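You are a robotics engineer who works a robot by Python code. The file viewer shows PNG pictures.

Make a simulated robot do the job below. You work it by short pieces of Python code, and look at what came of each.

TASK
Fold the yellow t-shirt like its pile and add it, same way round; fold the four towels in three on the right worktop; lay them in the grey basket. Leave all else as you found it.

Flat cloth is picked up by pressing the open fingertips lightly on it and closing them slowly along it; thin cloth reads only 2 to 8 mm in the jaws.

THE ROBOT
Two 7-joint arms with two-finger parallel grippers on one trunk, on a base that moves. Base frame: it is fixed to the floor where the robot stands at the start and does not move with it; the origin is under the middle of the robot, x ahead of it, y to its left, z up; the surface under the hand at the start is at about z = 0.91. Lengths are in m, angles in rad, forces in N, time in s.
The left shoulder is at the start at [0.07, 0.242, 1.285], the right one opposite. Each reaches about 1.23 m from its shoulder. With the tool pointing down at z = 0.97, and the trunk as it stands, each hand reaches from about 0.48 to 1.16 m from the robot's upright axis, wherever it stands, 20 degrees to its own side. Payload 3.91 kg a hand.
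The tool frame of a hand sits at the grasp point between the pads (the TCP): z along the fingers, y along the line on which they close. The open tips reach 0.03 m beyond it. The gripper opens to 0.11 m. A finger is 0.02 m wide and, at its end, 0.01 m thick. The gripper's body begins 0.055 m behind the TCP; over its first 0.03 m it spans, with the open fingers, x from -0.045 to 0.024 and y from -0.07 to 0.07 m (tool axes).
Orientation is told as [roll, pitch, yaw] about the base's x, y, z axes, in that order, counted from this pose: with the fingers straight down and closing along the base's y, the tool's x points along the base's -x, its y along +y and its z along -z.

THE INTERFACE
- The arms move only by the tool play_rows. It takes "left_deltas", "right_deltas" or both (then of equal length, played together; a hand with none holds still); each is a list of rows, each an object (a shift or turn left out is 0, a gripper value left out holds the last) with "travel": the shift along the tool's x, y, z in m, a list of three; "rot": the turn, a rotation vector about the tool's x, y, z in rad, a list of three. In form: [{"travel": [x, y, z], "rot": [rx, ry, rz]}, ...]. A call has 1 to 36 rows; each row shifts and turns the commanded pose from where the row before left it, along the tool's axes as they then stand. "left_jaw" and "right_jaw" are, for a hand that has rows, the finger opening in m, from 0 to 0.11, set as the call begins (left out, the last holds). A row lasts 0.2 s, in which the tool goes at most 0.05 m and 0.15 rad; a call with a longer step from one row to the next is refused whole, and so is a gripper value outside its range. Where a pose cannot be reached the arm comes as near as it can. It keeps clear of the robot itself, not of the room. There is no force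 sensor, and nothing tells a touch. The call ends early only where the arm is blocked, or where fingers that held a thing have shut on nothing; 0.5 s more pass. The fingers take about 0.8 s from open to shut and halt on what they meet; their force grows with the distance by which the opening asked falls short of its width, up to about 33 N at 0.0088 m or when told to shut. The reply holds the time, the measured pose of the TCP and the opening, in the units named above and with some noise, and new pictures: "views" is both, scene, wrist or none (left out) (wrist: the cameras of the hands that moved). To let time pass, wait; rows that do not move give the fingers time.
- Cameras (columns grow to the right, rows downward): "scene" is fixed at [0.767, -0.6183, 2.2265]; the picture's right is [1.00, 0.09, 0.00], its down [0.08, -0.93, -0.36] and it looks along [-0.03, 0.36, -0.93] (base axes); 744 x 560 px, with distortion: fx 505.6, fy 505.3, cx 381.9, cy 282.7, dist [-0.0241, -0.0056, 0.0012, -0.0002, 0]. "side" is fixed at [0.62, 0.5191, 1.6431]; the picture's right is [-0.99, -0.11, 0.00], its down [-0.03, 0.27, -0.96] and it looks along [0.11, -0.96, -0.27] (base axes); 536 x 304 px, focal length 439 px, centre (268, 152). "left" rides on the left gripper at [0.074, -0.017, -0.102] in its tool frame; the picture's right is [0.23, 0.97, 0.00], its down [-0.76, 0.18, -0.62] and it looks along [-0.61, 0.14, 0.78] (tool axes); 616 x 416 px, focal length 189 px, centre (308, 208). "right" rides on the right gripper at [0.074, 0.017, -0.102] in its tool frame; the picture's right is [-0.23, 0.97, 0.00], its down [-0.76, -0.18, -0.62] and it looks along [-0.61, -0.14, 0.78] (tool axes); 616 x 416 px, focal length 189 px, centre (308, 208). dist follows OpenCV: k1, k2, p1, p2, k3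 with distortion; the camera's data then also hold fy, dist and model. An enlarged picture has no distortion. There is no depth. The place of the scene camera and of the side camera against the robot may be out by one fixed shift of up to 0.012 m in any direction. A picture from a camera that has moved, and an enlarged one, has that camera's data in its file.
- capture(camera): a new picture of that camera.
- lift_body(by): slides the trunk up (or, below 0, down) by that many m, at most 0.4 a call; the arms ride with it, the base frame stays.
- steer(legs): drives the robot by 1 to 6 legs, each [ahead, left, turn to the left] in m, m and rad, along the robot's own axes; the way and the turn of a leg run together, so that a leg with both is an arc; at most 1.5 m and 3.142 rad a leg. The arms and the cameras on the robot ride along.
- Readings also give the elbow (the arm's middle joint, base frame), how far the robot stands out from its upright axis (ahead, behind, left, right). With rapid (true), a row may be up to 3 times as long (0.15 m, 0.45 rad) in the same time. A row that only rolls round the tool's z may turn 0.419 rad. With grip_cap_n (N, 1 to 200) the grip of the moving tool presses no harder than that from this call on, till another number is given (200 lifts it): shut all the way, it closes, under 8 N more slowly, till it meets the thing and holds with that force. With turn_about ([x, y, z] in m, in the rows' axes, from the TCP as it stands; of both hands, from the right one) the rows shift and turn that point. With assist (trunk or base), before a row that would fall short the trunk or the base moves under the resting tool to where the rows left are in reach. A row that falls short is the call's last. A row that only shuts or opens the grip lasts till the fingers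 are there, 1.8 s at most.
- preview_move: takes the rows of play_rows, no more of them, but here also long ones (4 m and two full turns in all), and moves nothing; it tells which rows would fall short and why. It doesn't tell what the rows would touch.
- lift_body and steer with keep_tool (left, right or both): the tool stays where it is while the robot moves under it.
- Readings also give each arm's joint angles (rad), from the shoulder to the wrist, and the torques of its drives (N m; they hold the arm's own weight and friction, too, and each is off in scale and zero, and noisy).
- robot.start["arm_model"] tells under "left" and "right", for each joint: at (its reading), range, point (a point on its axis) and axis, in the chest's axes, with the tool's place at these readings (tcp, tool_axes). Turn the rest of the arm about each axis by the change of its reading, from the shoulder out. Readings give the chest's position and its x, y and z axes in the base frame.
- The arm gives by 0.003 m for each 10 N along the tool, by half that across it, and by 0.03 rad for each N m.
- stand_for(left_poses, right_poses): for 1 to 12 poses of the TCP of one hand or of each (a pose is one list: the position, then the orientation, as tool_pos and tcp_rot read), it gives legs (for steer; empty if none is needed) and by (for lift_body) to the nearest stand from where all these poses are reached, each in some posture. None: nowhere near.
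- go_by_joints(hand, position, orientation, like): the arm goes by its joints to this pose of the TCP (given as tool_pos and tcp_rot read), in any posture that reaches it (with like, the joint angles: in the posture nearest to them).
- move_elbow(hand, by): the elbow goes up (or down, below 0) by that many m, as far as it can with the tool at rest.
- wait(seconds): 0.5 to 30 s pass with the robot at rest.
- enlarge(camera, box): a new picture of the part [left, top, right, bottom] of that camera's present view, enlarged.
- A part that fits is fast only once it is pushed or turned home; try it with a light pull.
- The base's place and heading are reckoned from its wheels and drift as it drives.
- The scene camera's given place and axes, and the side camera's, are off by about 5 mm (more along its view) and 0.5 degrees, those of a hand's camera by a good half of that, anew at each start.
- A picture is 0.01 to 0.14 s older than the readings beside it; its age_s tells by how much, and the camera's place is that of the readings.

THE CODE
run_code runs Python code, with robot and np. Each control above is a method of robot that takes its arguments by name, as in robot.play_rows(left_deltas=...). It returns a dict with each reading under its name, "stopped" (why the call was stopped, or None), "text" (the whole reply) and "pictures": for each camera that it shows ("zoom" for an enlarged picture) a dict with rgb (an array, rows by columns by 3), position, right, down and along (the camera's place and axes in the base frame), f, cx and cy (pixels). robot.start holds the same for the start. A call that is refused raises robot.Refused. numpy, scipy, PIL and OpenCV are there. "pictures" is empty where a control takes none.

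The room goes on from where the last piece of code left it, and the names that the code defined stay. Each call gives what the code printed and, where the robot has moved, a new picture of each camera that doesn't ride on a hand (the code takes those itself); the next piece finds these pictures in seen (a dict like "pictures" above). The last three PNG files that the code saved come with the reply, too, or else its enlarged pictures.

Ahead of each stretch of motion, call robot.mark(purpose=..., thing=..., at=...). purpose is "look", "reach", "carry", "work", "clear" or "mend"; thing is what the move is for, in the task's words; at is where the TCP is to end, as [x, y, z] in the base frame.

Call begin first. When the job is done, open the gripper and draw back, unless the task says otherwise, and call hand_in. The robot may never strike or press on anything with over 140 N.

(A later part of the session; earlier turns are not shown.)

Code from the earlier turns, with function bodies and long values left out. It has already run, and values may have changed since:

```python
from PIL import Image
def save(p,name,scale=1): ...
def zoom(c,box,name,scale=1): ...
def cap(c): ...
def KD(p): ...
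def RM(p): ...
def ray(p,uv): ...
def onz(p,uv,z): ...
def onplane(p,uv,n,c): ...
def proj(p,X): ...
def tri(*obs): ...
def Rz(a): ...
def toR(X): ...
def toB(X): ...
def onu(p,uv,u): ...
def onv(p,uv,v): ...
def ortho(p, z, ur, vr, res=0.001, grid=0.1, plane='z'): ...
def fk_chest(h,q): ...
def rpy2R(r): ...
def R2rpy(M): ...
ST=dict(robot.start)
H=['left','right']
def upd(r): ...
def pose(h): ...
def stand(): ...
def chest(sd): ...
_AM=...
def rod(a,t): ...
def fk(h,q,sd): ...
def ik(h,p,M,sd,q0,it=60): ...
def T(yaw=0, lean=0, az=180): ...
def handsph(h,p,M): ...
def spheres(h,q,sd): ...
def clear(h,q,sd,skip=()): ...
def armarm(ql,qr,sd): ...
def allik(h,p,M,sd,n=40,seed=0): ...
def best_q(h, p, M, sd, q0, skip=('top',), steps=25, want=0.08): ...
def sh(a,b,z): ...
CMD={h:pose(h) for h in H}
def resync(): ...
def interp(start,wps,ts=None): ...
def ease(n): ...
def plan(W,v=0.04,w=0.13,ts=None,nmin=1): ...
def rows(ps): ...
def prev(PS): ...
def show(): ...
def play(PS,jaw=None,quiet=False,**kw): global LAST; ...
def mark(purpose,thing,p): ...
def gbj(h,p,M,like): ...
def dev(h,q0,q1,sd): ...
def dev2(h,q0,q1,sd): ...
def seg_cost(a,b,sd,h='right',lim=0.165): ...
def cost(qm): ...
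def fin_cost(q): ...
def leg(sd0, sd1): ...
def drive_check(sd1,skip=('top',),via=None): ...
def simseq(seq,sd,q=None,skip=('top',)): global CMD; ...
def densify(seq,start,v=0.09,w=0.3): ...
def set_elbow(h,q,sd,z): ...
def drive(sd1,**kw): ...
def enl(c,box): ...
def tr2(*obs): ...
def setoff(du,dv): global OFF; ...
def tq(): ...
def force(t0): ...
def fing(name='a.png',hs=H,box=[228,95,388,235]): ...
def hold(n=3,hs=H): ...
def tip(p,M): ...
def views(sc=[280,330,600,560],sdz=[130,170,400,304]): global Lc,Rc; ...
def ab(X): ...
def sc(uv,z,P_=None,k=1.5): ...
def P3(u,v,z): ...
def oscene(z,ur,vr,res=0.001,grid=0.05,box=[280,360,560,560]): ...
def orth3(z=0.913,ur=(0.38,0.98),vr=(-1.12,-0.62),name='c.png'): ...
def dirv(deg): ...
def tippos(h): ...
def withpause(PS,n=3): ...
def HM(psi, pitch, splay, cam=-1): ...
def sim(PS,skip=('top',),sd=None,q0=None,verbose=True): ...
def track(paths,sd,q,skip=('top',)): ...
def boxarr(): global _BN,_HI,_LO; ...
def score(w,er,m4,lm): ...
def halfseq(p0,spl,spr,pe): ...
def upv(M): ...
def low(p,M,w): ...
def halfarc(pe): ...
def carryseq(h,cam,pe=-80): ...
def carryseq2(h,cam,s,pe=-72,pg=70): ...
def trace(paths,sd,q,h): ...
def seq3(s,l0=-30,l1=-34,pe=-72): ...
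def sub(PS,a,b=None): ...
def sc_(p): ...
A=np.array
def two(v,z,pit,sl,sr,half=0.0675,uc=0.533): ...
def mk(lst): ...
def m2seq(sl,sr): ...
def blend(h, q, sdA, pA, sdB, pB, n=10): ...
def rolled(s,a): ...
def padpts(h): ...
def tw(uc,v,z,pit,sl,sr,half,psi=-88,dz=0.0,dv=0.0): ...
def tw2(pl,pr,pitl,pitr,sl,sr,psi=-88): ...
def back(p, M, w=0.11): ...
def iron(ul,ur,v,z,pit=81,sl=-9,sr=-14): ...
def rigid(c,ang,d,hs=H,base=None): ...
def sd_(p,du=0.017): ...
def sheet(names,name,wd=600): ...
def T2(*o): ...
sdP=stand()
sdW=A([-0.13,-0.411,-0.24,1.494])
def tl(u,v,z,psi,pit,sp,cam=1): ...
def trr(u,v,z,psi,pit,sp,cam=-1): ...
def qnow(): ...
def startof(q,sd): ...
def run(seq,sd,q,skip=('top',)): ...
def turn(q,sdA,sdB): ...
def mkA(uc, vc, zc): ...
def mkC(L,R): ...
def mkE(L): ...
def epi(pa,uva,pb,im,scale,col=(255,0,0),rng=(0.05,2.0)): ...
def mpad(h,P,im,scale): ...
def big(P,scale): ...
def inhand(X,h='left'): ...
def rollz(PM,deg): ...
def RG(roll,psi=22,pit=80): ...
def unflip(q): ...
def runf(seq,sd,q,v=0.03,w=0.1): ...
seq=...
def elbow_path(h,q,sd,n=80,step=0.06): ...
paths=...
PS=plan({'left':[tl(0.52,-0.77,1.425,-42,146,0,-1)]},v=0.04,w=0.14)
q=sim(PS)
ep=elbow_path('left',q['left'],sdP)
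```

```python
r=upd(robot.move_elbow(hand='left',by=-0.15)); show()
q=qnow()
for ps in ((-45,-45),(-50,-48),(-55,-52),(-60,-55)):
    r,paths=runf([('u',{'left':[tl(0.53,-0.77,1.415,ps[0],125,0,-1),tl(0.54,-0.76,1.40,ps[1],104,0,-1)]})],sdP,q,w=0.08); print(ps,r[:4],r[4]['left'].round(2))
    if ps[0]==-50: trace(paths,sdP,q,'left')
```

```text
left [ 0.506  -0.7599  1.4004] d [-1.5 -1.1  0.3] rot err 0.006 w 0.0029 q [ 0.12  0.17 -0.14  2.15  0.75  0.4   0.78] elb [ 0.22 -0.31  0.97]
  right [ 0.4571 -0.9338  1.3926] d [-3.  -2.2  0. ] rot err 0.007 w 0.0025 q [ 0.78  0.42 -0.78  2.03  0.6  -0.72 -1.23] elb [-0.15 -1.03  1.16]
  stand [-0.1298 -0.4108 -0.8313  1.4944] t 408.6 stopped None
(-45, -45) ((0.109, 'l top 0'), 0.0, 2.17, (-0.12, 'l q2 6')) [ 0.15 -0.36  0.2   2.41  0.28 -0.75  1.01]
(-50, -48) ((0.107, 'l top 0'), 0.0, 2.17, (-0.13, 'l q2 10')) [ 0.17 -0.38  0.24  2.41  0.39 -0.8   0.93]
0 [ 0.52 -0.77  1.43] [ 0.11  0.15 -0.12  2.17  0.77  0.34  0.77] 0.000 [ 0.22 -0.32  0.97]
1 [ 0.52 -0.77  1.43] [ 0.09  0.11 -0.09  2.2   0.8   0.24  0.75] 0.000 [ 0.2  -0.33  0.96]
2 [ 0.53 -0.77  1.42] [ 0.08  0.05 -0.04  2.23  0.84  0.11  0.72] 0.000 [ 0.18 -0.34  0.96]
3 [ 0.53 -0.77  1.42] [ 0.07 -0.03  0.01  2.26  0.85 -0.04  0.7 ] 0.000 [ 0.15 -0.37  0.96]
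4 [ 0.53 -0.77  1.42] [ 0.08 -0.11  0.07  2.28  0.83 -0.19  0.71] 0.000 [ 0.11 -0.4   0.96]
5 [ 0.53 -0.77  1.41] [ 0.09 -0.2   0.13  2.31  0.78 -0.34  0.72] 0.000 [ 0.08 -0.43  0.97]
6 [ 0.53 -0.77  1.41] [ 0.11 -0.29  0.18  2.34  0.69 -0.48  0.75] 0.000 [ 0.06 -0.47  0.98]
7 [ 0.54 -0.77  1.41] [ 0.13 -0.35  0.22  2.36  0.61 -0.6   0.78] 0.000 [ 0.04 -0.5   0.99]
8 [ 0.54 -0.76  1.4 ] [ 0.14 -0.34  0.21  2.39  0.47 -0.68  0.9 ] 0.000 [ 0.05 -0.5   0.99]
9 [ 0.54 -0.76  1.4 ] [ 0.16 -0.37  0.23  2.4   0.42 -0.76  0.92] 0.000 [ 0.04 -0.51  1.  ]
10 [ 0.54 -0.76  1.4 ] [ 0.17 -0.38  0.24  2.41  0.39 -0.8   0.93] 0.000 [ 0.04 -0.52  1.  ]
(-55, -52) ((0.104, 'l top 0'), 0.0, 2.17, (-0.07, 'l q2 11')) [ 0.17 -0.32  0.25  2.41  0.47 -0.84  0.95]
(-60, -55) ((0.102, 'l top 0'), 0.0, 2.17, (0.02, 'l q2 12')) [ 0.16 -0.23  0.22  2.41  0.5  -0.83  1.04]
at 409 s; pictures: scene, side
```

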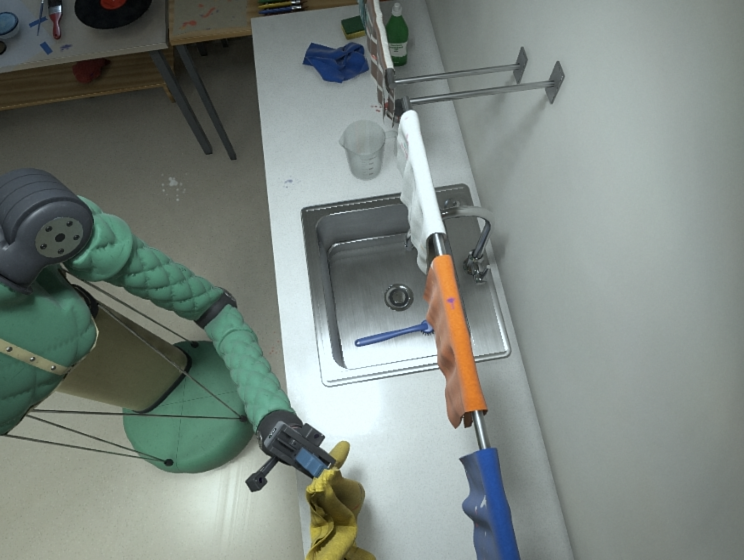

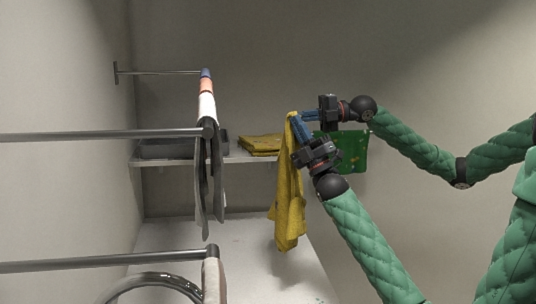

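```python
PS=plan({'left':[tl(0.53,-0.77,1.415,-52,126,0,-1),tl(0.54,-0.76,1.40,-52,108,0,-1)]},v=0.03,w=0.1); play(PS)
q=qnow()
for sd in (sdW,A([-0.13,-0.411,-0.33,1.494])):
  for ze in (None,1.2,1.35):
    q2=turn(q,sdP,sd); qa=q2['left'].round(2),q2['right'].round(2),fk('right',q2['right'],sd)[2][3].round(2)
    if ze: q2['left']=set_elbow('left',q2['left'],sd,ze)
    q2['right']=set_elbow('right',q2['right'],sd,1.05)
    seq=[('F',{'right':[trr(0.46,-0.95,1.37,0,80,-8)],'left':[tl(0.46,-0.65,1.37,0,80,5,-1)]}),
       ('G',{'right':[trr(0.47,-0.95,1.22,0,65,-8),trr(0.60,-0.95,1.04,0,40,-8),trr(0.80,-0.95,0.925,0,15,-8)],
             'left':[tl(0.47,-0.65,1.22,0,65,5,-1),tl(0.60,-0.65,1.04,0,40,5,-1),tl(0.80,-0.65,0.925,0,15,5,-1)]})]
    r2=run(seq,sd,q2); print(sd[2],ze,qa,'\n     ',r2[:4],r2[4]['left'].round(2),r2[4]['right'].round(2))
```

```text
left [ 0.5225 -0.7376  1.391 ] d [ 0.  -0.1  0.3] rot err 0.004 w 0.0029 q [ 0.12 -0.13  0.15  2.39  0.41 -0.67  1.17] elb [ 0.12 -0.42  0.97]
  right [ 0.457  -0.9341  1.3926] d [-3.2 -2.5  0. ] rot err 0.007 w 0.0025 q [ 0.78  0.42 -0.78  2.03  0.6  -0.72 -1.23] elb [-0.15 -1.03  1.16]
  stand [-0.1298 -0.4108 -0.8313  1.4944] t 412.5 stopped None
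-0.24 None (array([ 0.21, -0.31, -0.42,  2.07,  0.43, -0.59,  1.08]), array([ 0.13,  1.01, -0.05,  2.33,  0.46, -0.68, -0.9 ]), array([-0.15, -1.12,  1.21])) 
      ((0.03, 'r shelf 8'), 0.0, 0.85, (-0.13, 'l q2 1')) [ 0.63 -0.33  0.02  1.08 -0.29 -1.44  1.93] [ 0.84  0.31 -0.48  0.85  0.72 -1.33 -1.72]
-0.24 1.2 (array([ 0.21, -0.31, -0.42,  2.07,  0.43, -0.59,  1.08]), array([ 0.13,  1.01, -0.05,  2.33,  0.46, -0.68, -0.9 ]), array([-0.15, -1.12,  1.21])) 
      ((0.03, 'r shelf 8'), 0.0, 0.85, (-0.13, 'l q2 1')) [ 0.63 -0.33  0.02  1.08 -0.29 -1.44  1.93] [ 0.84  0.31 -0.48  0.85  0.72 -1.33 -1.72]
-0.24 1.35 (array([ 0.21, -0.31, -0.42,  2.07,  0.43, -0.59,  1.08]), array([ 0.13,  1.01, -0.05,  2.33,  0.46, -0.68, -0.9 ]), array([-0.15, -1.12,  1.21])) 
      ((0.03, 'r shelf 8'), 0.0, 0.85, (-0.13, 'l q2 1')) [ 0.63 -0.33  0.02  1.08 -0.29 -1.44  1.93] [ 0.84  0.31 -0.48  0.85  0.72 -1.33 -1.72]
-0.33 None (array([ 0.21, -0.28, -0.34,  2.13,  0.42, -0.6 ,  1.09]), array([ 0.32,  0.93, -0.23,  2.3 ,  0.49, -0.71, -0.97]), array([-0.14, -1.11,  1.19])) 
      ((0.03, 'r shelf 8'), 0.0, 0.73, (-0.11, 'l q2 10')) [ 0.6  -0.29  0.11  1.17 -0.31 -1.47  1.91] [ 0.91  0.21 -0.55  0.73  0.73 -1.29 -1.76]
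-0.33 1.2 (array([ 0.21, -0.28, -0.34,  2.13,  0.42, -0.6 ,  1.09]), array([ 0.32,  0.93, -0.23,  2.3 ,  0.49, -0.71, -0.97]), array([-0.14, -1.11,  1.19])) 
      ((0.03, 'r shelf 8'), 0.0, 0.73, (-0.11, 'l q2 10')) [ 0.6  -0.29  0.11  1.17 -0.31 -1.47  1.91] [ 0.91  0.21 -0.55  0.73  0.73 -1.29 -1.76]
-0.33 1.35 (array([ 0.21, -0.28, -0.34,  2.13,  0.42, -0.6 ,  1.09]), array([ 0.32,  0.93, -0.23,  2.3 ,  0.49, -0.71, -0.97]), array([-0.14, -1.11,  1.19])) 
      ((0.03, 'r shelf 8'), 0.0, 0.73, (-0.11, 'l q2 10')) [ 0.6  -0.29  0.11  1.17 -0.31 -1.47  1.91] [ 0.91  0.21 -0.55  0.73  0.73 -1.29 -1.76]
at 413 s; pictures: scene, side
```

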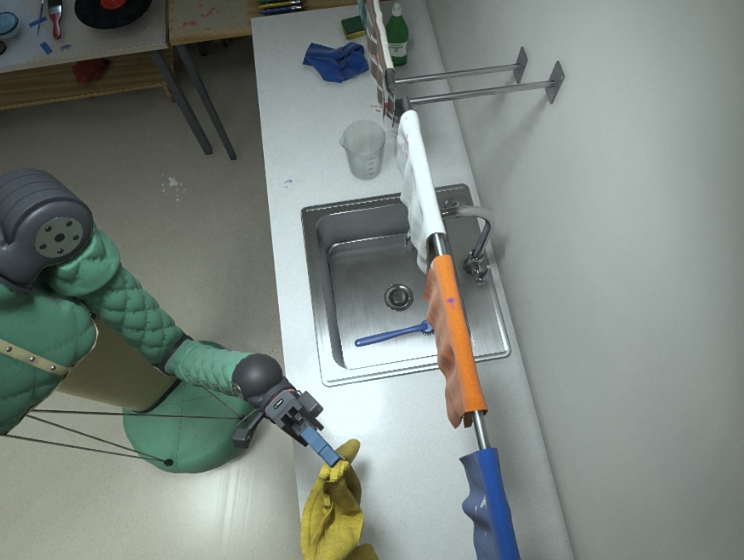

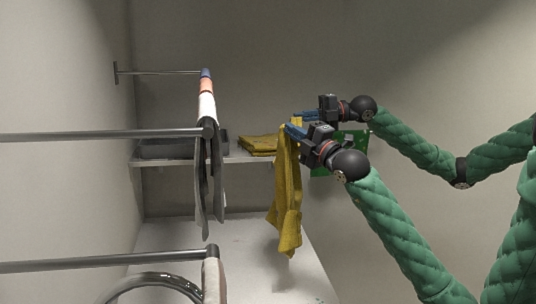

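```python
mark('mend','yellow t-shirt: face the worktop to lay it out',CMD['left'][0])
r=drive(A([-0.13,-0.411,-0.26,1.494]),keep_tool='both')
sdW=stand(); q=qnow()
v0=-0.81
def layseq(half=0.147):
    return [('F',{'right':[trr(0.46,v0-half,1.385,0,78,-10)],'left':[tl(0.46,v0+half,1.385,0,78,8,-1)]}),
       ('G',{'right':[trr(0.40,v0-half,1.33,0,70,-8),trr(0.46,v0-half,1.17,0,58,-8),trr(0.61,v0-half,1.02,0,38,-8),trr(0.80,v0-half,0.925,0,15,-8)],
             'left':[tl(0.40,v0+half,1.33,0,70,6,-1),tl(0.46,v0+half,1.17,0,58,6,-1),tl(0.61,v0+half,1.02,0,38,6,-1),tl(0.80,v0+half,0.925,0,15,6,-1)]})]
for ze in (None,1.1,1.02):
    q2=dict(q)
    if ze: q2['right']=set_elbow('right',q2['right'],sdW,ze)
    r2=run(layseq(),sdW,q2); print(ze,q2['right'].round(2),r2[:4],r2[4]['left'].round(2),r2[4]['right'].round(2))
```

```text
left [ 0.5217 -0.7383  1.3913] d [0. 0. 0.] rot err 0.000 w 0.0029 q [ 0.13 -0.14  0.12  2.38  0.4  -0.66  1.16] elb [ 0.11 -0.42  0.97]
  right [ 0.4565 -0.9349  1.3925] d [0. 0. 0.] rot err 0.000 w 0.0025 q [ 0.77  0.45 -0.76  2.05  0.59 -0.72 -1.22] elb [-0.15 -1.04  1.16]
  stand [-0.1349 -0.4108 -0.7983  1.4944] t 413.9 stopped None
None [ 0.77  0.45 -0.76  2.05  0.59 -0.72 -1.22] ((0.03, 'r shelf 9'), 0.073, 0.34, (-0.13, 'l q2 6')) [ 0.45 -0.02  0.45  1.49 -0.19 -1.6   1.88] [ 1.19 -0.25 -1.51  0.34  1.47 -0.95 -1.81]
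1.1 [ 0.66  0.32 -0.6   2.05  0.65 -0.82 -1.42] ((0.03, 'r shelf 9'), 0.071, 0.31, (-0.13, 'l q2 6')) [ 0.45 -0.02  0.45  1.49 -0.19 -1.6   1.88] [ 1.21 -0.26 -1.64  0.31  1.62 -0.93 -1.83]
1.02 [ 0.46 -0.13 -0.23  2.05  0.64 -1.15 -1.93] ((0.03, 'r shelf 9'), 0.068, 0.16, (-0.13, 'l q2 6')) [ 0.45 -0.02  0.45  1.49 -0.19 -1.6   1.88] [ 1.19 -0.33 -1.44  0.16  1.51 -0.95 -1.96]
at 414 s; pictures: scene, side
```

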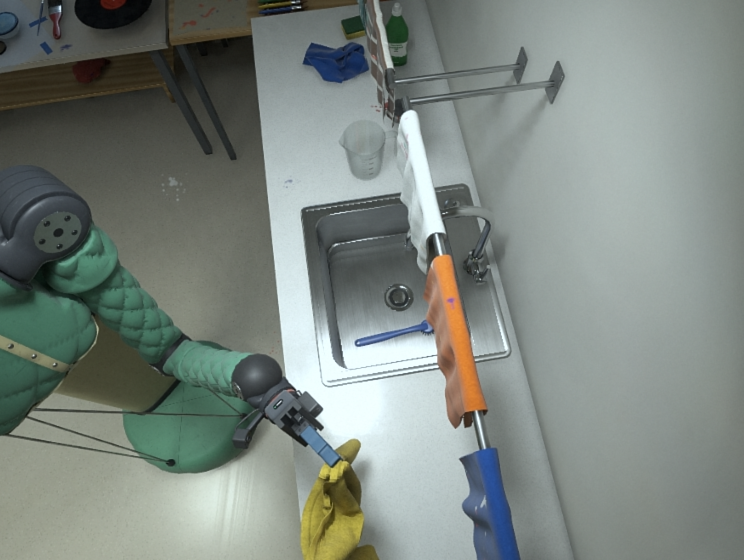

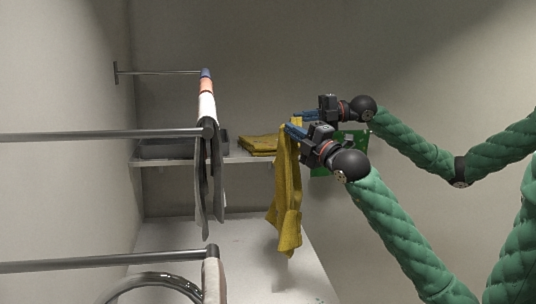

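```python
print(r['text'])
```

```text
time: 413.9
left_tool_pos: [0.6889, -0.5854, 1.3913]
left_tcp_rot: [-1.881, -0.004, 0.916]
left_grip_width: 0.0029
left_joint angles: [0.129, -0.141, 0.117, 2.375, 0.401, -0.665, 1.159]
left_joint torques: [31.94, -7.58, 2.15, 15.3, -0.26, 0.47, 0.38]
left_elbow: [0.212, -0.377, 0.968]
right_tool_pos: [0.6747, -0.792, 1.3925]
right_tcp_rot: [-1.48, -0.012, 1.871]
right_grip_width: 0.0025
right_joint angles: [0.771, 0.452, -0.761, 2.046, 0.592, -0.719, -1.215]
right_joint torques: [38.83, 4.95, 13.12, 8.9, -0.25, 0.98, -0.43]
right_elbow: [0.11, -1.047, 1.157]
trunk travel left (down, up): [-0.94, 0.0]
robot x, y, heading: [-0.0285, -0.4314, -0.547]
stands out: [0.81, 0.27, 0.32, 0.55]
chest position: [-0.017, -0.4386, 1.4944]
chest axes: [[0.8546, -0.5192, -0.0076], [0.5193, 0.8546, 0.0011], [0.006, -0.0049, 1.0]]
cut short: leg 1
at 414 s; pictures: none, as the robot has not moved
```

```python
for h in H: _AM[h]['rg'][1,0]=-0.17
sd0=stand(); q=qnow()
for sd in (A([-0.13,-0.411,-0.26,1.494]),A([-0.13,-0.50,-0.24,1.494]),A([-0.13,-0.56,-0.2,1.494])):
 for zl in (1.03,1.1):
  q1=dict(q); q1['left']=set_elbow('left',q['left'],sd0,zl)
  q2=turn(q1,sd0,sd); print(sd,zl,q1['left'].round(2),q2['left'].round(2),q2['right'].round(2),fk('right',q2['right'],sd)[2][3].round(2))
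  for ze in (None,1.08):
    q3=dict(q2)
    if ze: q3['right']=set_elbow('right',q3['right'],sd,ze)
    r2=run(layseq(),sd,q3); print('     ',ze,r2[:4],r2[4]['left'].round(2),r2[4]['right'].round(2))
```

```text
[-0.13  -0.411 -0.26   1.494] 1.03 [ 0.13 -0.14  0.12  2.38  0.4  -0.66  1.16] [ 0.28 -0.14 -0.51  2.09  0.22 -0.53  1.42] [ 0.16  1.01 -0.08  2.33  0.47 -0.68 -0.9 ] [-0.15 -1.12  1.21]
      None ((0.03, 'r shelf 9'), 0.0, 0.81, (0.11, 'l q2 3')) [ 0.66 -0.12 -0.32  1.09  0.04 -1.46  2.16] [ 0.96  0.41 -0.9   0.81  1.06 -1.19 -1.63]
      1.08 ((0.03, 'r shelf 9'), 0.0, 0.81, (0.11, 'l q2 3')) [ 0.66 -0.12 -0.32  1.09  0.04 -1.46  2.16] [ 0.88  0.32 -0.59  0.81  0.81 -1.29 -1.71]
[-0.13  -0.411 -0.26   1.494] 1.1 [ 0.13 -0.14  0.12  2.38  0.4  -0.66  1.16] [ 0.28 -0.14 -0.51  2.09  0.22 -0.53  1.42] [ 0.16  1.01 -0.08  2.33  0.47 -0.68 -0.9 ] [-0.15 -1.12  1.21]
      None ((0.03, 'r shelf 9'), 0.0, 0.81, (0.11, 'l q2 3')) [ 0.66 -0.12 -0.32  1.09  0.04 -1.46  2.16] [ 0.96  0.41 -0.9   0.81  1.06 -1.19 -1.63]
      1.08 ((0.03, 'r shelf 9'), 0.0, 0.81, (0.11, 'l q2 3')) [ 0.66 -0.12 -0.32  1.09  0.04 -1.46  2.16] [ 0.88  0.32 -0.59  0.81  0.81 -1.29 -1.71]
[-0.13  -0.5   -0.24   1.494] 1.03 [ 0.13 -0.14  0.12  2.38  0.4  -0.66  1.16] [ 0.2  -0.15 -0.37  2.21  0.49 -0.62  1.18] [ 0.23  0.87 -0.19  2.44  0.32 -0.87 -0.88] [-0.09 -1.18  1.16]
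      None ((0.026, 'r shelf 12'), 0.0, 0.97, (0.02, 'r q4 5')) [ 0.57 -0.1  -0.2   1.22 -0.   -1.52  2.02] [ 0.88  0.38 -0.83  0.97  0.93 -1.24 -1.49]
      1.08 ((0.026, 'r shelf 12'), 0.0, 0.97, (0.02, 'r q4 5')) [ 0.57 -0.1  -0.2   1.22 -0.   -1.52  2.02] [ 0.88  0.38 -0.83  0.97  0.93 -1.24 -1.49]
[-0.13  -0.5   -0.24   1.494] 1.1 [ 0.13 -0.14  0.12  2.38  0.4  -0.66  1.16] [ 0.2  -0.15 -0.37  2.21  0.49 -0.62  1.18] [ 0.23  0.87 -0.19  2.44  0.32 -0.87 -0.88] [-0.09 -1.18  1.16]
      None ((0.026, 'r shelf 12'), 0.0, 0.97, (0.02, 'r q4 5')) [ 0.57 -0.1  -0.2   1.22 -0.   -1.52  2.02] [ 0.88  0.38 -0.83  0.97  0.93 -1.24 -1.49]
      1.08 ((0.026, 'r shelf 12'), 0.0, 0.97, (0.02, 'r q4 5')) [ 0.57 -0.1  -0.2   1.22 -0.   -1.52  2.02] [ 0.88  0.38 -0.83  0.97  0.93 -1.24 -1.49]
[-0.13  -0.56  -0.2    1.494] 1.03 [ 0.13 -0.14  0.12  2.38  0.4  -0.66  1.16] [ 0.17 -0.12 -0.32  2.26  0.62 -0.67  1.11] [ 0.26  0.79 -0.24  2.47  0.23 -0.96 -0.88] [-0.04 -1.21  1.13]
      None ((-0.0, 'r wallR 6'), 0.04, 1.07, (0.03, 'r q4 6')) [ 0.54 -0.1  -0.16  1.27 -0.01 -1.53  1.94] [ 0.83  0.39 -0.79  1.07  0.87 -1.28 -1.39]
      1.08 ((0.03, 'r shelf 9'), 0.04, 1.07, (0.03, 'r q4 6')) [ 0.54 -0.1  -0.16  1.27 -0.01 -1.53  1.94] [ 0.79  0.34 -0.67  1.07  0.78 -1.32 -1.44]
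[-0.13  -0.56  -0.2    1.494] 1.1 [ 0.13 -0.14  0.12  2.38  0.4  -0.66  1.16] [ 0.17 -0.12 -0.32  2.26  0.62 -0.67  1.11] [ 0.26  0.79 -0.24  2.47  0.23 -0.96 -0.88] [-0.04 -1.21  1.13]
      None ((-0.0, 'r wallR 6'), 0.04, 1.07, (0.03, 'r q4 6')) [ 0.54 -0.1  -0.16  1.27 -0.01 -1.53  1.94] [ 0.83  0.39 -0.79  1.07  0.87 -1.28 -1.39]
      1.08 ((0.03, 'r shelf 9'), 0.04, 1.07, (0.03, 'r q4 6')) [ 0.54 -0.1  -0.16  1.27 -0.01 -1.53  1.94] [ 0.79  0.34 -0.67  1.07  0.78 -1.32 -1.44]
at 414 s; pictures: none, as the robot has not moved
```

```python
r=upd(robot.move_elbow(hand='left',by=0.09)); show()
if ST['left_joint angles'][1]>0.2:
    r=drive(A([-0.13,-0.44,-0.26,1.494]),keep_tool='both'); print(r['text'][-120:])
    sdW=stand(); q=qnow()
    for ze in (None,1.08):
        q2=dict(q)
        if ze: q2['right']=set_elbow('right',q2['right'],sdW,ze)
        r2=run(layseq(),sdW,q2); print(ze,q2['right'].round(2),r2[:4],r2[4]['left'].round(2),r2[4]['right'].round(2))
```

```text
left [ 0.5242 -0.736   1.3908] d [ 2.6  2.3 -0.5] rot err 0.005 w 0.0029 q [ 0.19  0.59 -0.29  2.38 -0.44 -0.68  2.49] elb [ 0.38 -0.18  1.06]
  right [ 0.4592 -0.9326  1.3921] d [ 2.7  2.3 -0.4] rot err 0.004 w 0.0025 q [ 0.77  0.45 -0.76  2.05  0.59 -0.72 -1.22] elb [-0.15 -1.04  1.16]
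  stand [-0.135  -0.4107 -0.7983  1.4941] t 417.9 stopped None
  left [ 0.5158 -0.7525  1.3908] d [0. 0. 0.] rot err 0.000 w 0.0029 q [ 0.53  0.26 -0.8   2.14 -0.33 -0.56  2.37] elb [ 0.32 -0.2   1.05]
  right [ 0.4463 -0.947   1.3921] d [0. 0. 0.] rot err 0.000 w 0.0025 q [ 0.2   0.95 -0.13  2.37  0.41 -0.75 -0.91] elb [-0.15 -1.14  1.19]
  stand [-0.1276 -0.4414 -0.2793  1.4944] t 423.0 stopped None
on: [-0.004, -0.4633, 1.4944]
chest axes: [[0.9995, -0.0295, -0.0069], [0.0296, 0.9996, 0.0032], [0.0068, -0.0034, 1.0]]
None [ 0.2   0.95 -0.13  2.37  0.41 -0.75 -0.91] ((0.03, 'r shelf 9'), 0.0, 0.86, (0.11, 'r q4 6')) [ 0.62 -0.07 -0.3   1.17  0.06 -1.5   2.14] [ 0.94  0.37 -0.88  0.86  1.01 -1.21 -1.59]
1.08 [ 0.18  0.66  0.04  2.37  0.57 -0.9  -1.28] ((0.03, 'r shelf 9'), 0.0, 0.85, (0.11, 'r q4 6')) [ 0.62 -0.07 -0.3   1.17  0.06 -1.5   2.14] [ 0.87  0.3  -0.62  0.85  0.8  -1.29 -1.66]
at 423 s; pictures: scene, side
```

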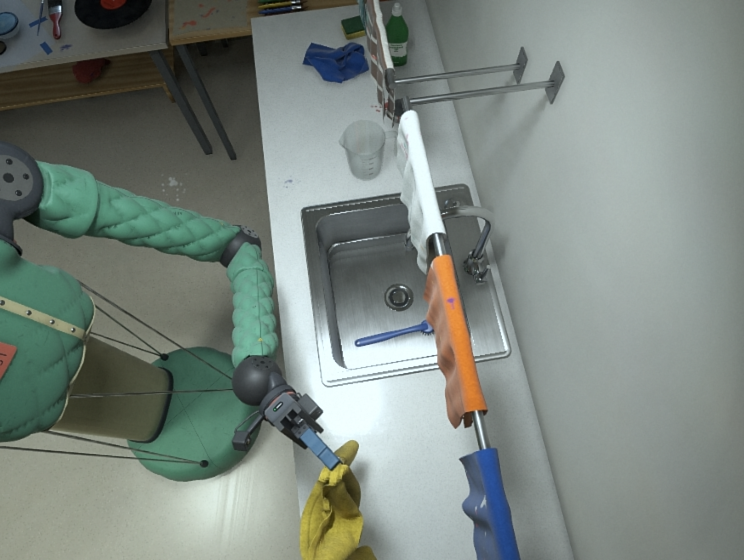

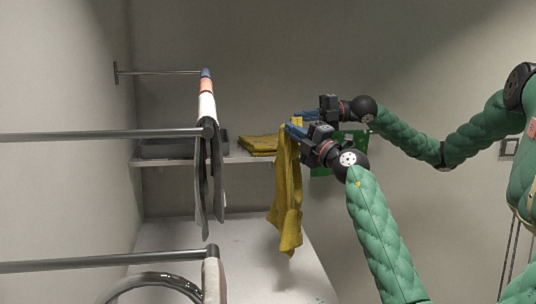

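```python
v0=-0.82; half=0.147
W={'right':[trr(0.46,v0-half,1.39,0,78,-10)],'left':[tl(0.46,v0+half,1.39,0,78,8,-1)]}
PS=plan(W,v=0.04,w=0.13); sim(PS)
mark('mend','yellow t-shirt: spread it by its hem corners',W['left'][-1][0])
play(PS)
Lc=cap('left');Rc=cap('right'); Image.fromarray(np.hstack([Lc['rgb'],Rc['rgb']])).resize((1848,624),Image.LANCZOS).save('a.png')
Zs=enl('side',[250,90,370,290]); Sz=sd_(Zs); im=big(Sz,1.8); mpad('right',Sz,im,1.8); mpad('left',Sz,im,1.8); Image.fromarray(im).save('b.png')
Zc=enl('scene',[220,380,400,560]); Sc=sc_(Zc); im=big(Sc,1.5); mpad('left',Sc,im,1.5); Image.fromarray(im).save('c.png')
```

```text
sim right n 9 err 0.000 [ 0.14  1.22 -0.09  2.32  0.76 -0.56 -0.96] elb [-0.2  -1.2   1.31] (0.14, 'q4', 0) [('wallR', (0.095, 9)), ('grail', (0.136, 6)), ('pile', (0.138, 0))]
 sim left n 9 err 0.000 [ 0.43 -0.1  -0.84  2.34 -0.82 -1.68  2.11] elb [ 0.23 -0.37  1.02] (0.07, 'q2', 9) [('top*', (0.087, 2)), ('orange', (0.18, 0)), ('jug', (0.191, 0))]
 arms 0.161
  left [ 0.4309 -0.6689  1.3961] d [-0.  -0.  -0.1] rot err 0.004 w 0.003 q [ 0.43 -0.08 -0.83  2.35 -0.8  -1.68  2.1 ] elb [ 0.22 -0.36  1.02]
  right [ 0.4306 -0.9712  1.3968] d [-0.5  1.   0.7] rot err 0.005 w 0.0025 q [ 0.19  1.2  -0.14  2.33  0.75 -0.59 -0.96] elb [-0.2  -1.2   1.31]
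  stand [-0.1276 -0.4415 -0.2793  1.4945] t 426.0 stopped None
at 427 s; pictures: scene, side, a.png, b.png, c.png
```

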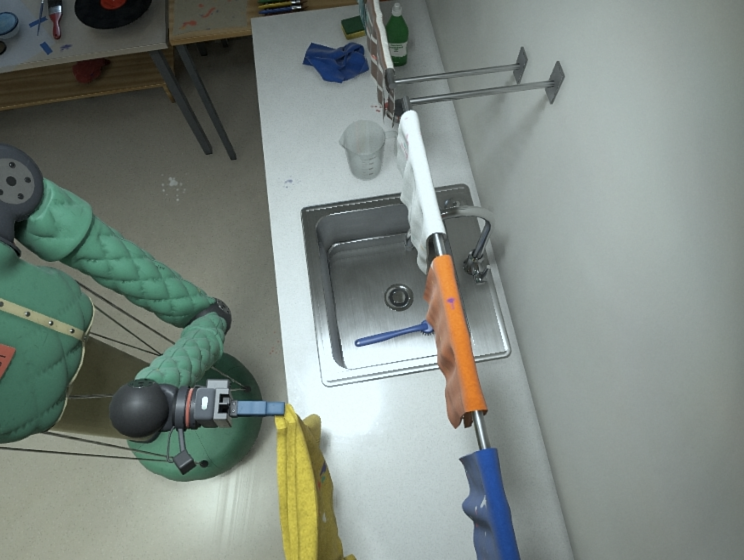

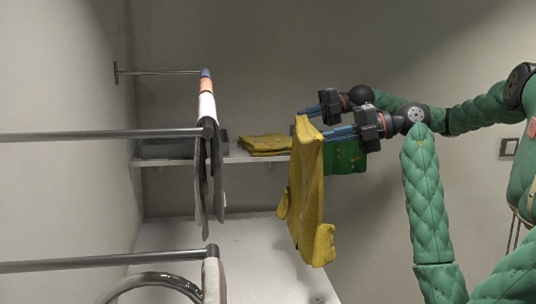

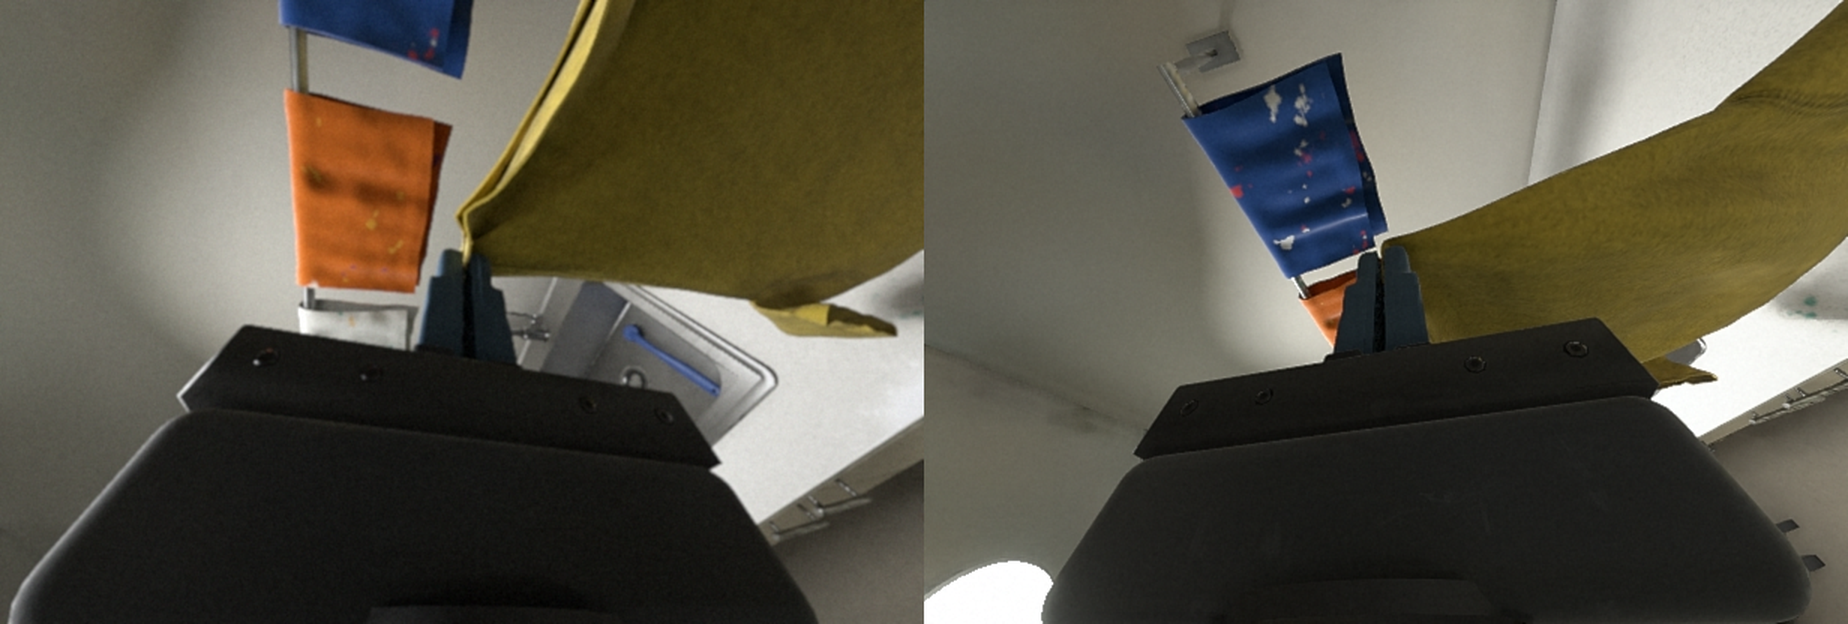

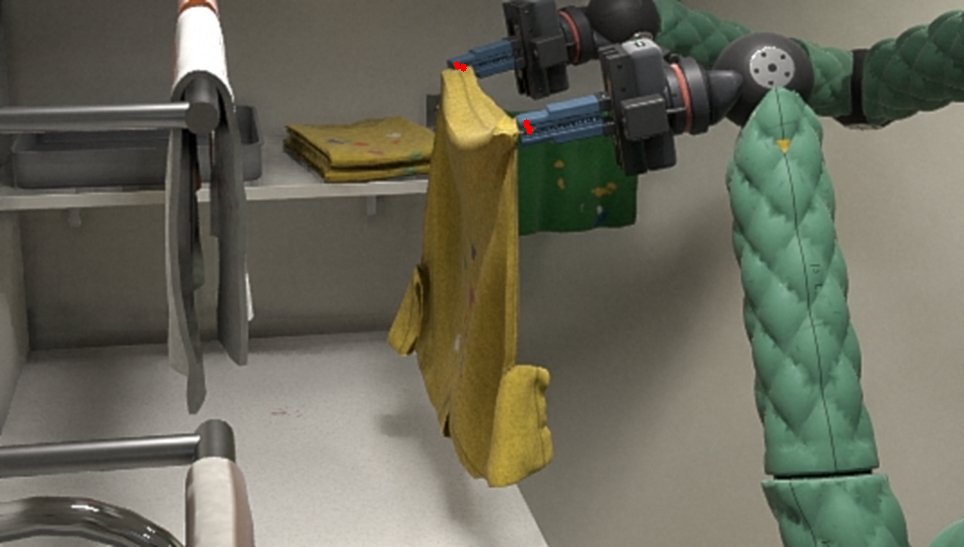

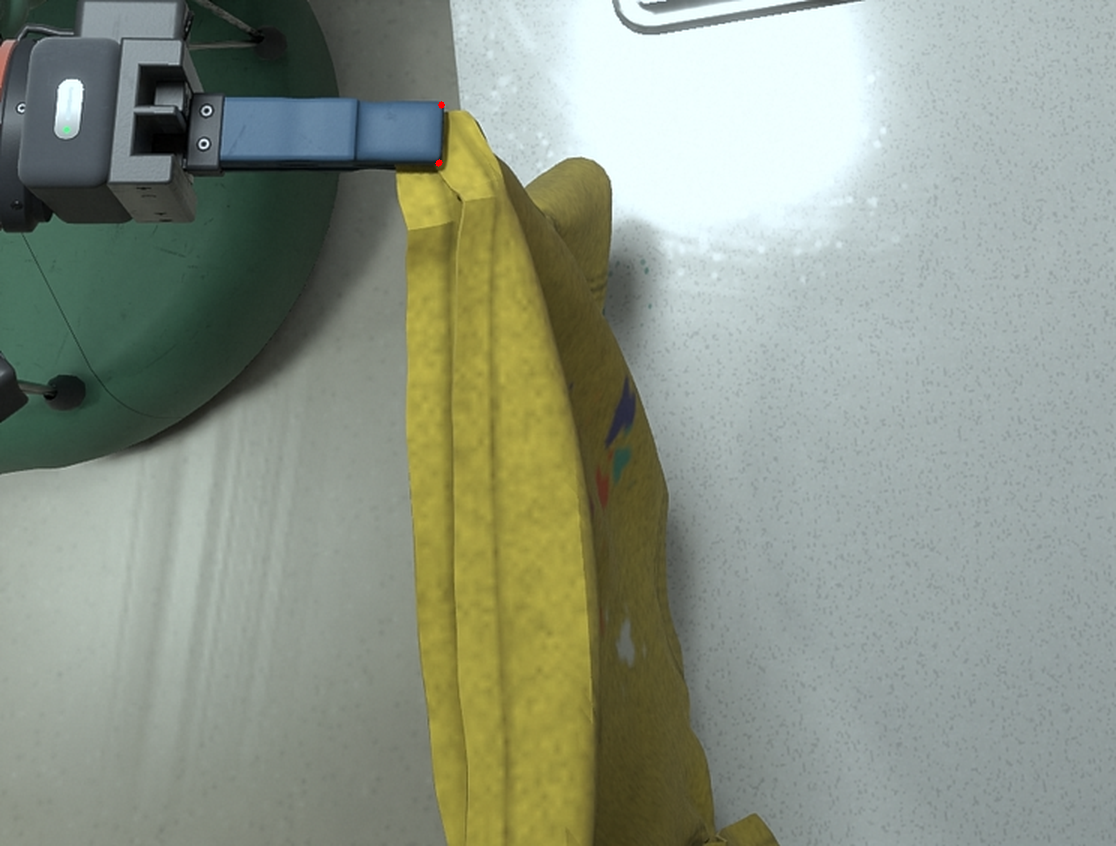

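```python
def sd_(p,du=0.006):
    p=dict(p); p['position']=p['position']+toB(P3(du,0,0)); return p
def layW(pts,half=0.149):
    return {'right':[trr(u,v0-half,z,0,pit,-8) for u,z,pit in pts],'left':[tl(u,v0+half,z,0,pit,6,-1) for u,z,pit in pts]}
q=qnow()
for pts in ([(0.38,1.365,62),(0.335,1.25,52),(0.37,1.12,48),(0.52,1.03,38),(0.67,0.97,25),(0.795,0.928,12)],
            [(0.40,1.37,66),(0.35,1.27,56),(0.37,1.15,50),(0.52,1.04,38),(0.67,0.97,25),(0.795,0.928,12)]):
  for ze in (None,1.15,1.05):
    q2=dict(q)
    if ze: q2['right']=set_elbow('right',q2['right'],sdW,ze)
    r2=run([('G',layW(pts))],sdW,q2); print(ze,q2['right'].round(2),r2[:4],r2[4]['left'].round(2),r2[4]['right'].round(2))
```

```text
None [ 0.19  1.2  -0.14  2.33  0.75 -0.59 -0.96] ((0.033, 'r shelf 8'), 0.04, 0.82, (0.06, 'r q4 2')) [ 0.64 -0.07 -0.32  1.14  0.11 -1.53  2.16] [ 0.95  0.35 -0.82  0.82  0.97 -1.28 -1.62]
1.15 [ 0.16  0.85  0.07  2.33  0.91 -0.87 -1.35] ((0.049, 'r shelf 6'), 0.04, 0.82, (0.06, 'r q4 2')) [ 0.64 -0.07 -0.32  1.14  0.11 -1.53  2.16] [ 0.89  0.29 -0.62  0.82  0.8  -1.34 -1.68]
1.05 [ 0.22  0.53  0.21  2.33  0.92 -1.15 -1.59] ((0.049, 'r shelf 6'), 0.04, 0.82, (0.06, 'r q4 2')) [ 0.64 -0.07 -0.32  1.14  0.11 -1.53  2.16] [ 0.85  0.22 -0.39  0.82  0.6  -1.4  -1.75]
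None [ 0.19  1.2  -0.14  2.33  0.75 -0.59 -0.96] ((0.032, 'r shelf 8'), 0.028, 0.82, (0.03, 'l q6 2')) [ 0.64 -0.06 -0.33  1.14  0.11 -1.53  2.17] [ 0.95  0.35 -0.83  0.82  0.98 -1.27 -1.62]
1.15 [ 0.16  0.85  0.07  2.33  0.91 -0.87 -1.35] ((0.045, 'r shelf 6'), 0.028, 0.82, (0.03, 'l q6 2')) [ 0.64 -0.06 -0.33  1.14  0.11 -1.53  2.17] [ 0.9   0.3  -0.63  0.82  0.81 -1.34 -1.67]
1.05 [ 0.22  0.53  0.21  2.33  0.92 -1.15 -1.59] ((0.045, 'r shelf 6'), 0.028, 0.82, (0.03, 'l q6 2')) [ 0.64 -0.06 -0.33  1.14  0.11 -1.53  2.17] [ 0.85  0.22 -0.4   0.82  0.61 -1.4  -1.75]
at 427 s; pictures: none, as the robot has not moved
```

```python
pts=[(0.40,1.37,66),(0.35,1.27,56),(0.37,1.15,50),(0.52,1.04,38),(0.67,0.97,25),(0.795,0.928,12)]
q2=dict(q); q2['right']=set_elbow('right',q2['right'],sdW,1.15)
paths=densify([('G',layW(pts))],startof(q2,sdW),v=0.07)
trace(paths,sdW,q2,'left'); trace(paths,sdW,q2,'right')
```

```text
0 [ 0.43 -0.67  1.38] [ 0.48 -0.09 -0.9   2.37 -0.79 -1.87  2.14] 0.000 [ 0.25 -0.37  1.03]
1 [ 0.39 -0.67  1.36] [ 0.38 -0.09 -0.94  2.4  -0.8  -1.87  2.17] 0.032 [ 0.2  -0.36  1.  ]
2 [ 0.35 -0.67  1.3 ] [ 0.25 -0.09 -0.98  2.4  -0.82 -1.87  2.22] 0.027 [ 0.14 -0.34  0.98]
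3 [ 0.35 -0.67  1.23] [ 0.18 -0.1  -0.96  2.35 -0.79 -1.9   2.26] 0.000 [ 0.1  -0.34  0.97]
4 [ 0.37 -0.67  1.17] [ 0.12 -0.04 -0.92  2.3  -0.72 -1.81  2.34] 0.000 [ 0.08 -0.3   0.96]
5 [ 0.39 -0.67  1.12] [ 0.1  -0.02 -0.85  2.24 -0.63 -1.75  2.37] 0.000 [ 0.08 -0.29  0.96]
6 [ 0.44 -0.67  1.08] [ 0.12 -0.01 -0.74  2.14 -0.5  -1.69  2.37] 0.000 [ 0.09 -0.28  0.96]
7 [ 0.51 -0.67  1.05] [ 0.17 -0.02 -0.65  2.03 -0.38 -1.65  2.34] 0.000 [ 0.12 -0.29  0.97]
8 [ 0.56 -0.67  1.02] [ 0.23 -0.03 -0.56  1.91 -0.27 -1.62  2.32] 0.000 [ 0.15 -0.3   0.97]
9 [ 0.62 -0.67  0.99] [ 0.3  -0.04 -0.49  1.77 -0.17 -1.6   2.28] 0.000 [ 0.19 -0.32  0.99]
10 [ 0.67 -0.67  0.97] [ 0.39 -0.05 -0.42  1.61 -0.09 -1.58  2.24] 0.000 [ 0.23 -0.33  1.01]
11 [ 0.73 -0.67  0.95] [ 0.49 -0.06 -0.36  1.42 -0.   -1.57  2.2 ] 0.000 [ 0.27 -0.35  1.03]
12 [ 0.77 -0.67  0.93] [ 0.58 -0.08 -0.32  1.25  0.06 -1.55  2.17] 0.000 [ 0.31 -0.37  1.06]
13 [ 0.8  -0.67  0.93] [ 0.64 -0.08 -0.3   1.14  0.08 -1.54  2.15] 0.000 [ 0.33 -0.38  1.08]
0 [ 0.43 -0.96  1.38] [ 0.09  0.91  0.15  2.38  0.96 -0.95 -1.3 ] 0.000 [-0.17 -1.13  1.17]
1 [ 0.39 -0.97  1.36] [-0.02  0.96  0.24  2.43  1.02 -1.04 -1.26] 0.000 [-0.21 -1.13  1.19]
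2 [ 0.35 -0.97  1.3 ] [-0.19  0.94  0.3   2.44  1.02 -1.05 -1.31] 0.000 [-0.26 -1.11  1.19]
3 [ 0.35 -0.97  1.23] [-0.24  0.92  0.24  2.41  0.97 -1.04 -1.35] 0.000 [-0.28 -1.1   1.17]
4 [ 0.37 -0.97  1.17] [-0.23  0.89  0.13  2.34  0.9  -1.01 -1.38] 0.000 [-0.28 -1.09  1.16]
5 [ 0.39 -0.97  1.12] [-0.14  0.88  0.    2.25  0.87 -1.03 -1.38] 0.000 [-0.25 -1.09  1.15]
6 [ 0.44 -0.97  1.08] [ 0.03  0.84 -0.16  2.12  0.84 -1.08 -1.38] 0.000 [-0.18 -1.09  1.13]
7 [ 0.51 -0.97  1.05] [ 0.19  0.77 -0.28  1.97  0.82 -1.14 -1.41] 0.000 [-0.12 -1.08  1.11]
8 [ 0.56 -0.97  1.02] [ 0.32  0.7  -0.38  1.82  0.82 -1.2  -1.44] 0.000 [-0.05 -1.06  1.1 ]
9 [ 0.62 -0.97  0.99] [ 0.45  0.62 -0.45  1.65  0.81 -1.26 -1.47] 0.000 [ 0.02 -1.04  1.1 ]
10 [ 0.67 -0.97  0.97] [ 0.57  0.53 -0.51  1.45  0.81 -1.3  -1.52] 0.000 [ 0.08 -1.02  1.11]
11 [ 0.73 -0.97  0.95] [ 0.71  0.44 -0.57  1.2   0.81 -1.34 -1.57] 0.000 [ 0.16 -0.99  1.13]
12 [ 0.77 -0.97  0.93] [ 0.82  0.35 -0.6   0.97  0.8  -1.35 -1.63] 0.000 [ 0.22 -0.96  1.16]
13 [ 0.8  -0.97  0.93] [ 0.89  0.29 -0.62  0.82  0.8  -1.34 -1.68] 0.000 [ 0.25 -0.94  1.19]
at 427 s; pictures: none, as the robot has not moved
```

```python
def layW(pts,half=0.149):
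    return {'right':[trr(u,v0-half,z,0,pit,sr) for u,z,pit,sl,sr in pts],'left':[tl(u,v0+half,z,0,pit,sl,-1) for u,z,pit,sl,sr in pts]}
pts=[(0.39,1.372,77,10,-16),(0.338,1.30,75,12,-20),(0.328,1.20,68,12,-17),(0.39,1.10,55,10,-12),(0.53,1.03,40,8,-8),(0.67,0.97,26,6,-8),(0.795,0.932,14,6,-8)]
for ze in (None,1.15,1.08):
    q2=dict(q)
    if ze: q2['right']=set_elbow('right',q2['right'],sdW,ze)
    r2=run([('G',layW(pts))],sdW,q2); print(ze,q2['right'].round(2),r2[:4],r2[4]['left'].round(2),r2[4]['right'].round(2))
PS=plan(layW(pts),v=0.035,w=0.12); sim(PS); prev(PS)
paths=densify([('G',layW(pts))],startof(q,sdW),v=0.07); trace(paths,sdW,q,'right')
```

```text
None [ 0.19  1.2  -0.14  2.33  0.75 -0.59 -0.96] ((0.034, 'r shelf 8'), 0.0, 0.86, (0.09, 'l q4 1')) [ 0.64 -0.04 -0.37  1.17  0.13 -1.52  2.2 ] [ 0.93  0.37 -0.82  0.86  0.97 -1.25 -1.61]
1.15 [ 0.16  0.85  0.07  2.33  0.91 -0.87 -1.35] ((0.052, 'r shelf 6'), 0.0, 0.86, (0.09, 'l q4 1')) [ 0.64 -0.04 -0.37  1.17  0.13 -1.52  2.2 ] [ 0.88  0.31 -0.62  0.86  0.8  -1.32 -1.67]
1.08 [ 0.2   0.64  0.16  2.33  0.93 -1.05 -1.51] ((0.052, 'r shelf 6'), 0.0, 0.86, (0.09, 'l q4 1')) [ 0.64 -0.04 -0.37  1.17  0.13 -1.52  2.2 ] [ 0.84  0.25 -0.45  0.86  0.67 -1.37 -1.72]
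 sim right n 28 err 0.000 [ 0.92  0.35 -0.76  0.86  0.92 -1.27 -1.63] elb [ 0.25 -0.97  1.2 ] (0.12, 'q4', 5) [('shelf', (0.038, 22)), ('pile', (0.044, 21)), ('basket', (0.084, 25))]
 sim left n 28 err 0.000 [ 0.64 -0.04 -0.37  1.17  0.13 -1.52  2.2 ] elb [ 0.34 -0.36  1.08] (0.07, 'q2', 2) [('top*', (0.085, 28)), ('orange', (0.148, 25)), ('wallB', (0.162, 28))]
 arms 0.167
 preview: every row is in reach
0 [ 0.43 -0.96  1.39] [-0.05  1.31  0.05  2.36  0.79 -0.46 -0.94] 0.000 [-0.23 -1.2   1.36]
1 [ 0.39 -0.97  1.37] [-0.57  1.34  0.49  2.38  0.98 -0.31 -1.11] 0.000 [-0.29 -1.2   1.39]
2 [ 0.35 -0.97  1.32] [-0.89  1.3   0.69  2.39  1.25 -0.21 -1.44] 0.000 [-0.34 -1.18  1.4 ]
3 [ 0.33 -0.97  1.26] [-0.91  1.29  0.6   2.37  1.19 -0.18 -1.45] 0.000 [-0.34 -1.18  1.39]
4 [ 0.33 -0.97  1.2 ] [-0.78  1.26  0.38  2.34  0.98 -0.24 -1.31] 0.000 [-0.34 -1.17  1.36]
5 [ 0.36 -0.97  1.14] [-0.46  1.24  0.04  2.28  0.83 -0.38 -1.17] 0.000 [-0.3  -1.17  1.32]
6 [ 0.4  -0.97  1.09] [-0.12  1.18 -0.26  2.19  0.81 -0.56 -1.16] 0.000 [-0.25 -1.17  1.28]
7 [ 0.45 -0.97  1.06] [ 0.11  1.08 -0.43  2.09  0.84 -0.73 -1.21] 0.000 [-0.19 -1.16  1.23]
8 [ 0.51 -0.97  1.04] [ 0.29  0.96 -0.53  1.96  0.85 -0.89 -1.25] 0.000 [-0.12 -1.14  1.19]
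9 [ 0.56 -0.97  1.01] [ 0.43  0.85 -0.61  1.82  0.87 -1.01 -1.3 ] 0.000 [-0.05 -1.12  1.17]
10 [ 0.62 -0.97  0.99] [ 0.55  0.75 -0.67  1.64  0.9  -1.1  -1.36] 0.000 [ 0.01 -1.1   1.16]
11 [ 0.67 -0.97  0.97] [ 0.66  0.64 -0.72  1.45  0.92 -1.17 -1.42] 0.000 [ 0.08 -1.07  1.16]
12 [ 0.73 -0.97  0.95] [ 0.78  0.53 -0.77  1.22  0.94 -1.23 -1.49] 0.000 [ 0.15 -1.03  1.17]
13 [ 0.77 -0.97  0.94] [ 0.87  0.43 -0.79  1.    0.95 -1.25 -1.57] 0.000 [ 0.21 -1.    1.19]
14 [ 0.8  -0.97  0.93] [ 0.93  0.36 -0.8   0.86  0.96 -1.26 -1.62] 0.000 [ 0.25 -0.97  1.2 ]
at 427 s; pictures: scene, side
```

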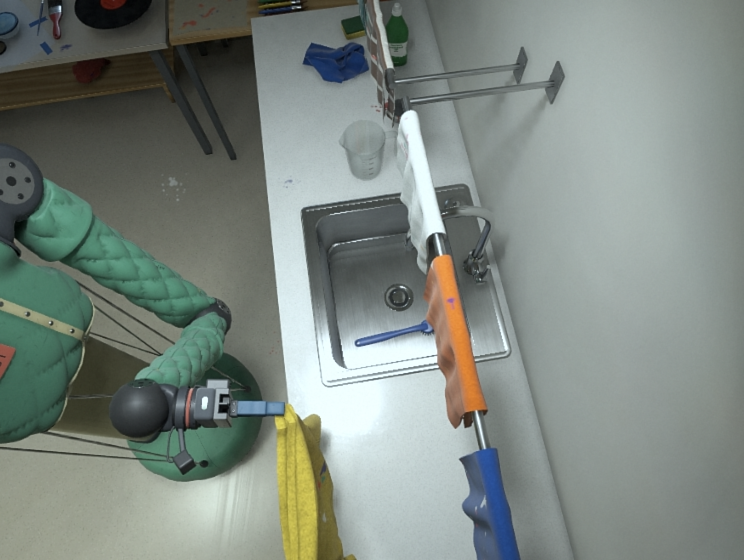

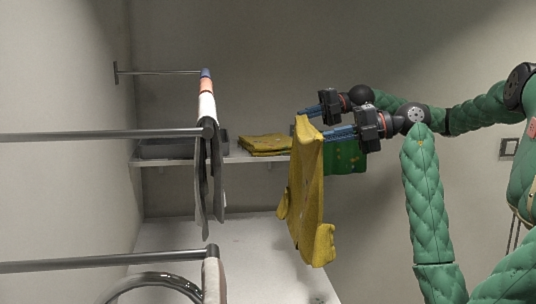

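```python
r=upd(robot.move_elbow(hand='right',by=-0.2))
pts=[(0.39,1.372,77,10,-14),(0.338,1.31,75,12,-18),(0.33,1.22,68,12,-15),(0.42,1.135,55,10,-7),(0.55,1.06,40,8,-3),(0.67,0.99,27,6,-4),(0.745,0.955,19,6,-6)]
PS=plan(layW(pts),v=0.035,w=0.12); sim(PS)
mark('mend','yellow t-shirt: lay it flat, chest down, on the right worktop',P3(0.79,v0+0.149,0.96))
play(PS); views(); orth3(ur=(0.3,0.92),vr=(-1.15,-0.5))
```

```text
sim right n 27 err 0.000 [ 0.7   0.35 -0.45  1.17  0.67 -1.39 -1.62] elb [ 0.18 -0.96  1.12] (0.1, 'q4', 5) [('shelf', (0.027, 17)), ('pile', (0.041, 17)), ('basket', (0.086, 26))]
 sim left n 27 err 0.000 [ 0.53 -0.04 -0.38  1.39  0.03 -1.56  2.22] elb [ 0.29 -0.35  1.04] (0.07, 'q2', 2) [('top*', (0.094, 25)), ('orange', (0.138, 26)), ('blue', (0.18, 26))]
 arms 0.157
  left [ 0.7365 -0.667   0.9825] d [ 1.2  0.9 -0.7] rot err 0.004 w 0.003 q [ 0.52 -0.04 -0.38  1.4   0.04 -1.57  2.21] elb [ 0.28 -0.34  1.04]
  right [ 0.7377 -0.971   0.9837] d [2.4 1.2 0.5] rot err 0.009 w 0.0025 q [ 0.7   0.34 -0.44  1.19  0.65 -1.4  -1.62] elb [ 0.17 -0.95  1.12]
  stand [-0.1276 -0.4414 -0.2793  1.4943] t 435.5 stopped None
at 436 s; pictures: scene, side, a.png, b.png, c.png
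```

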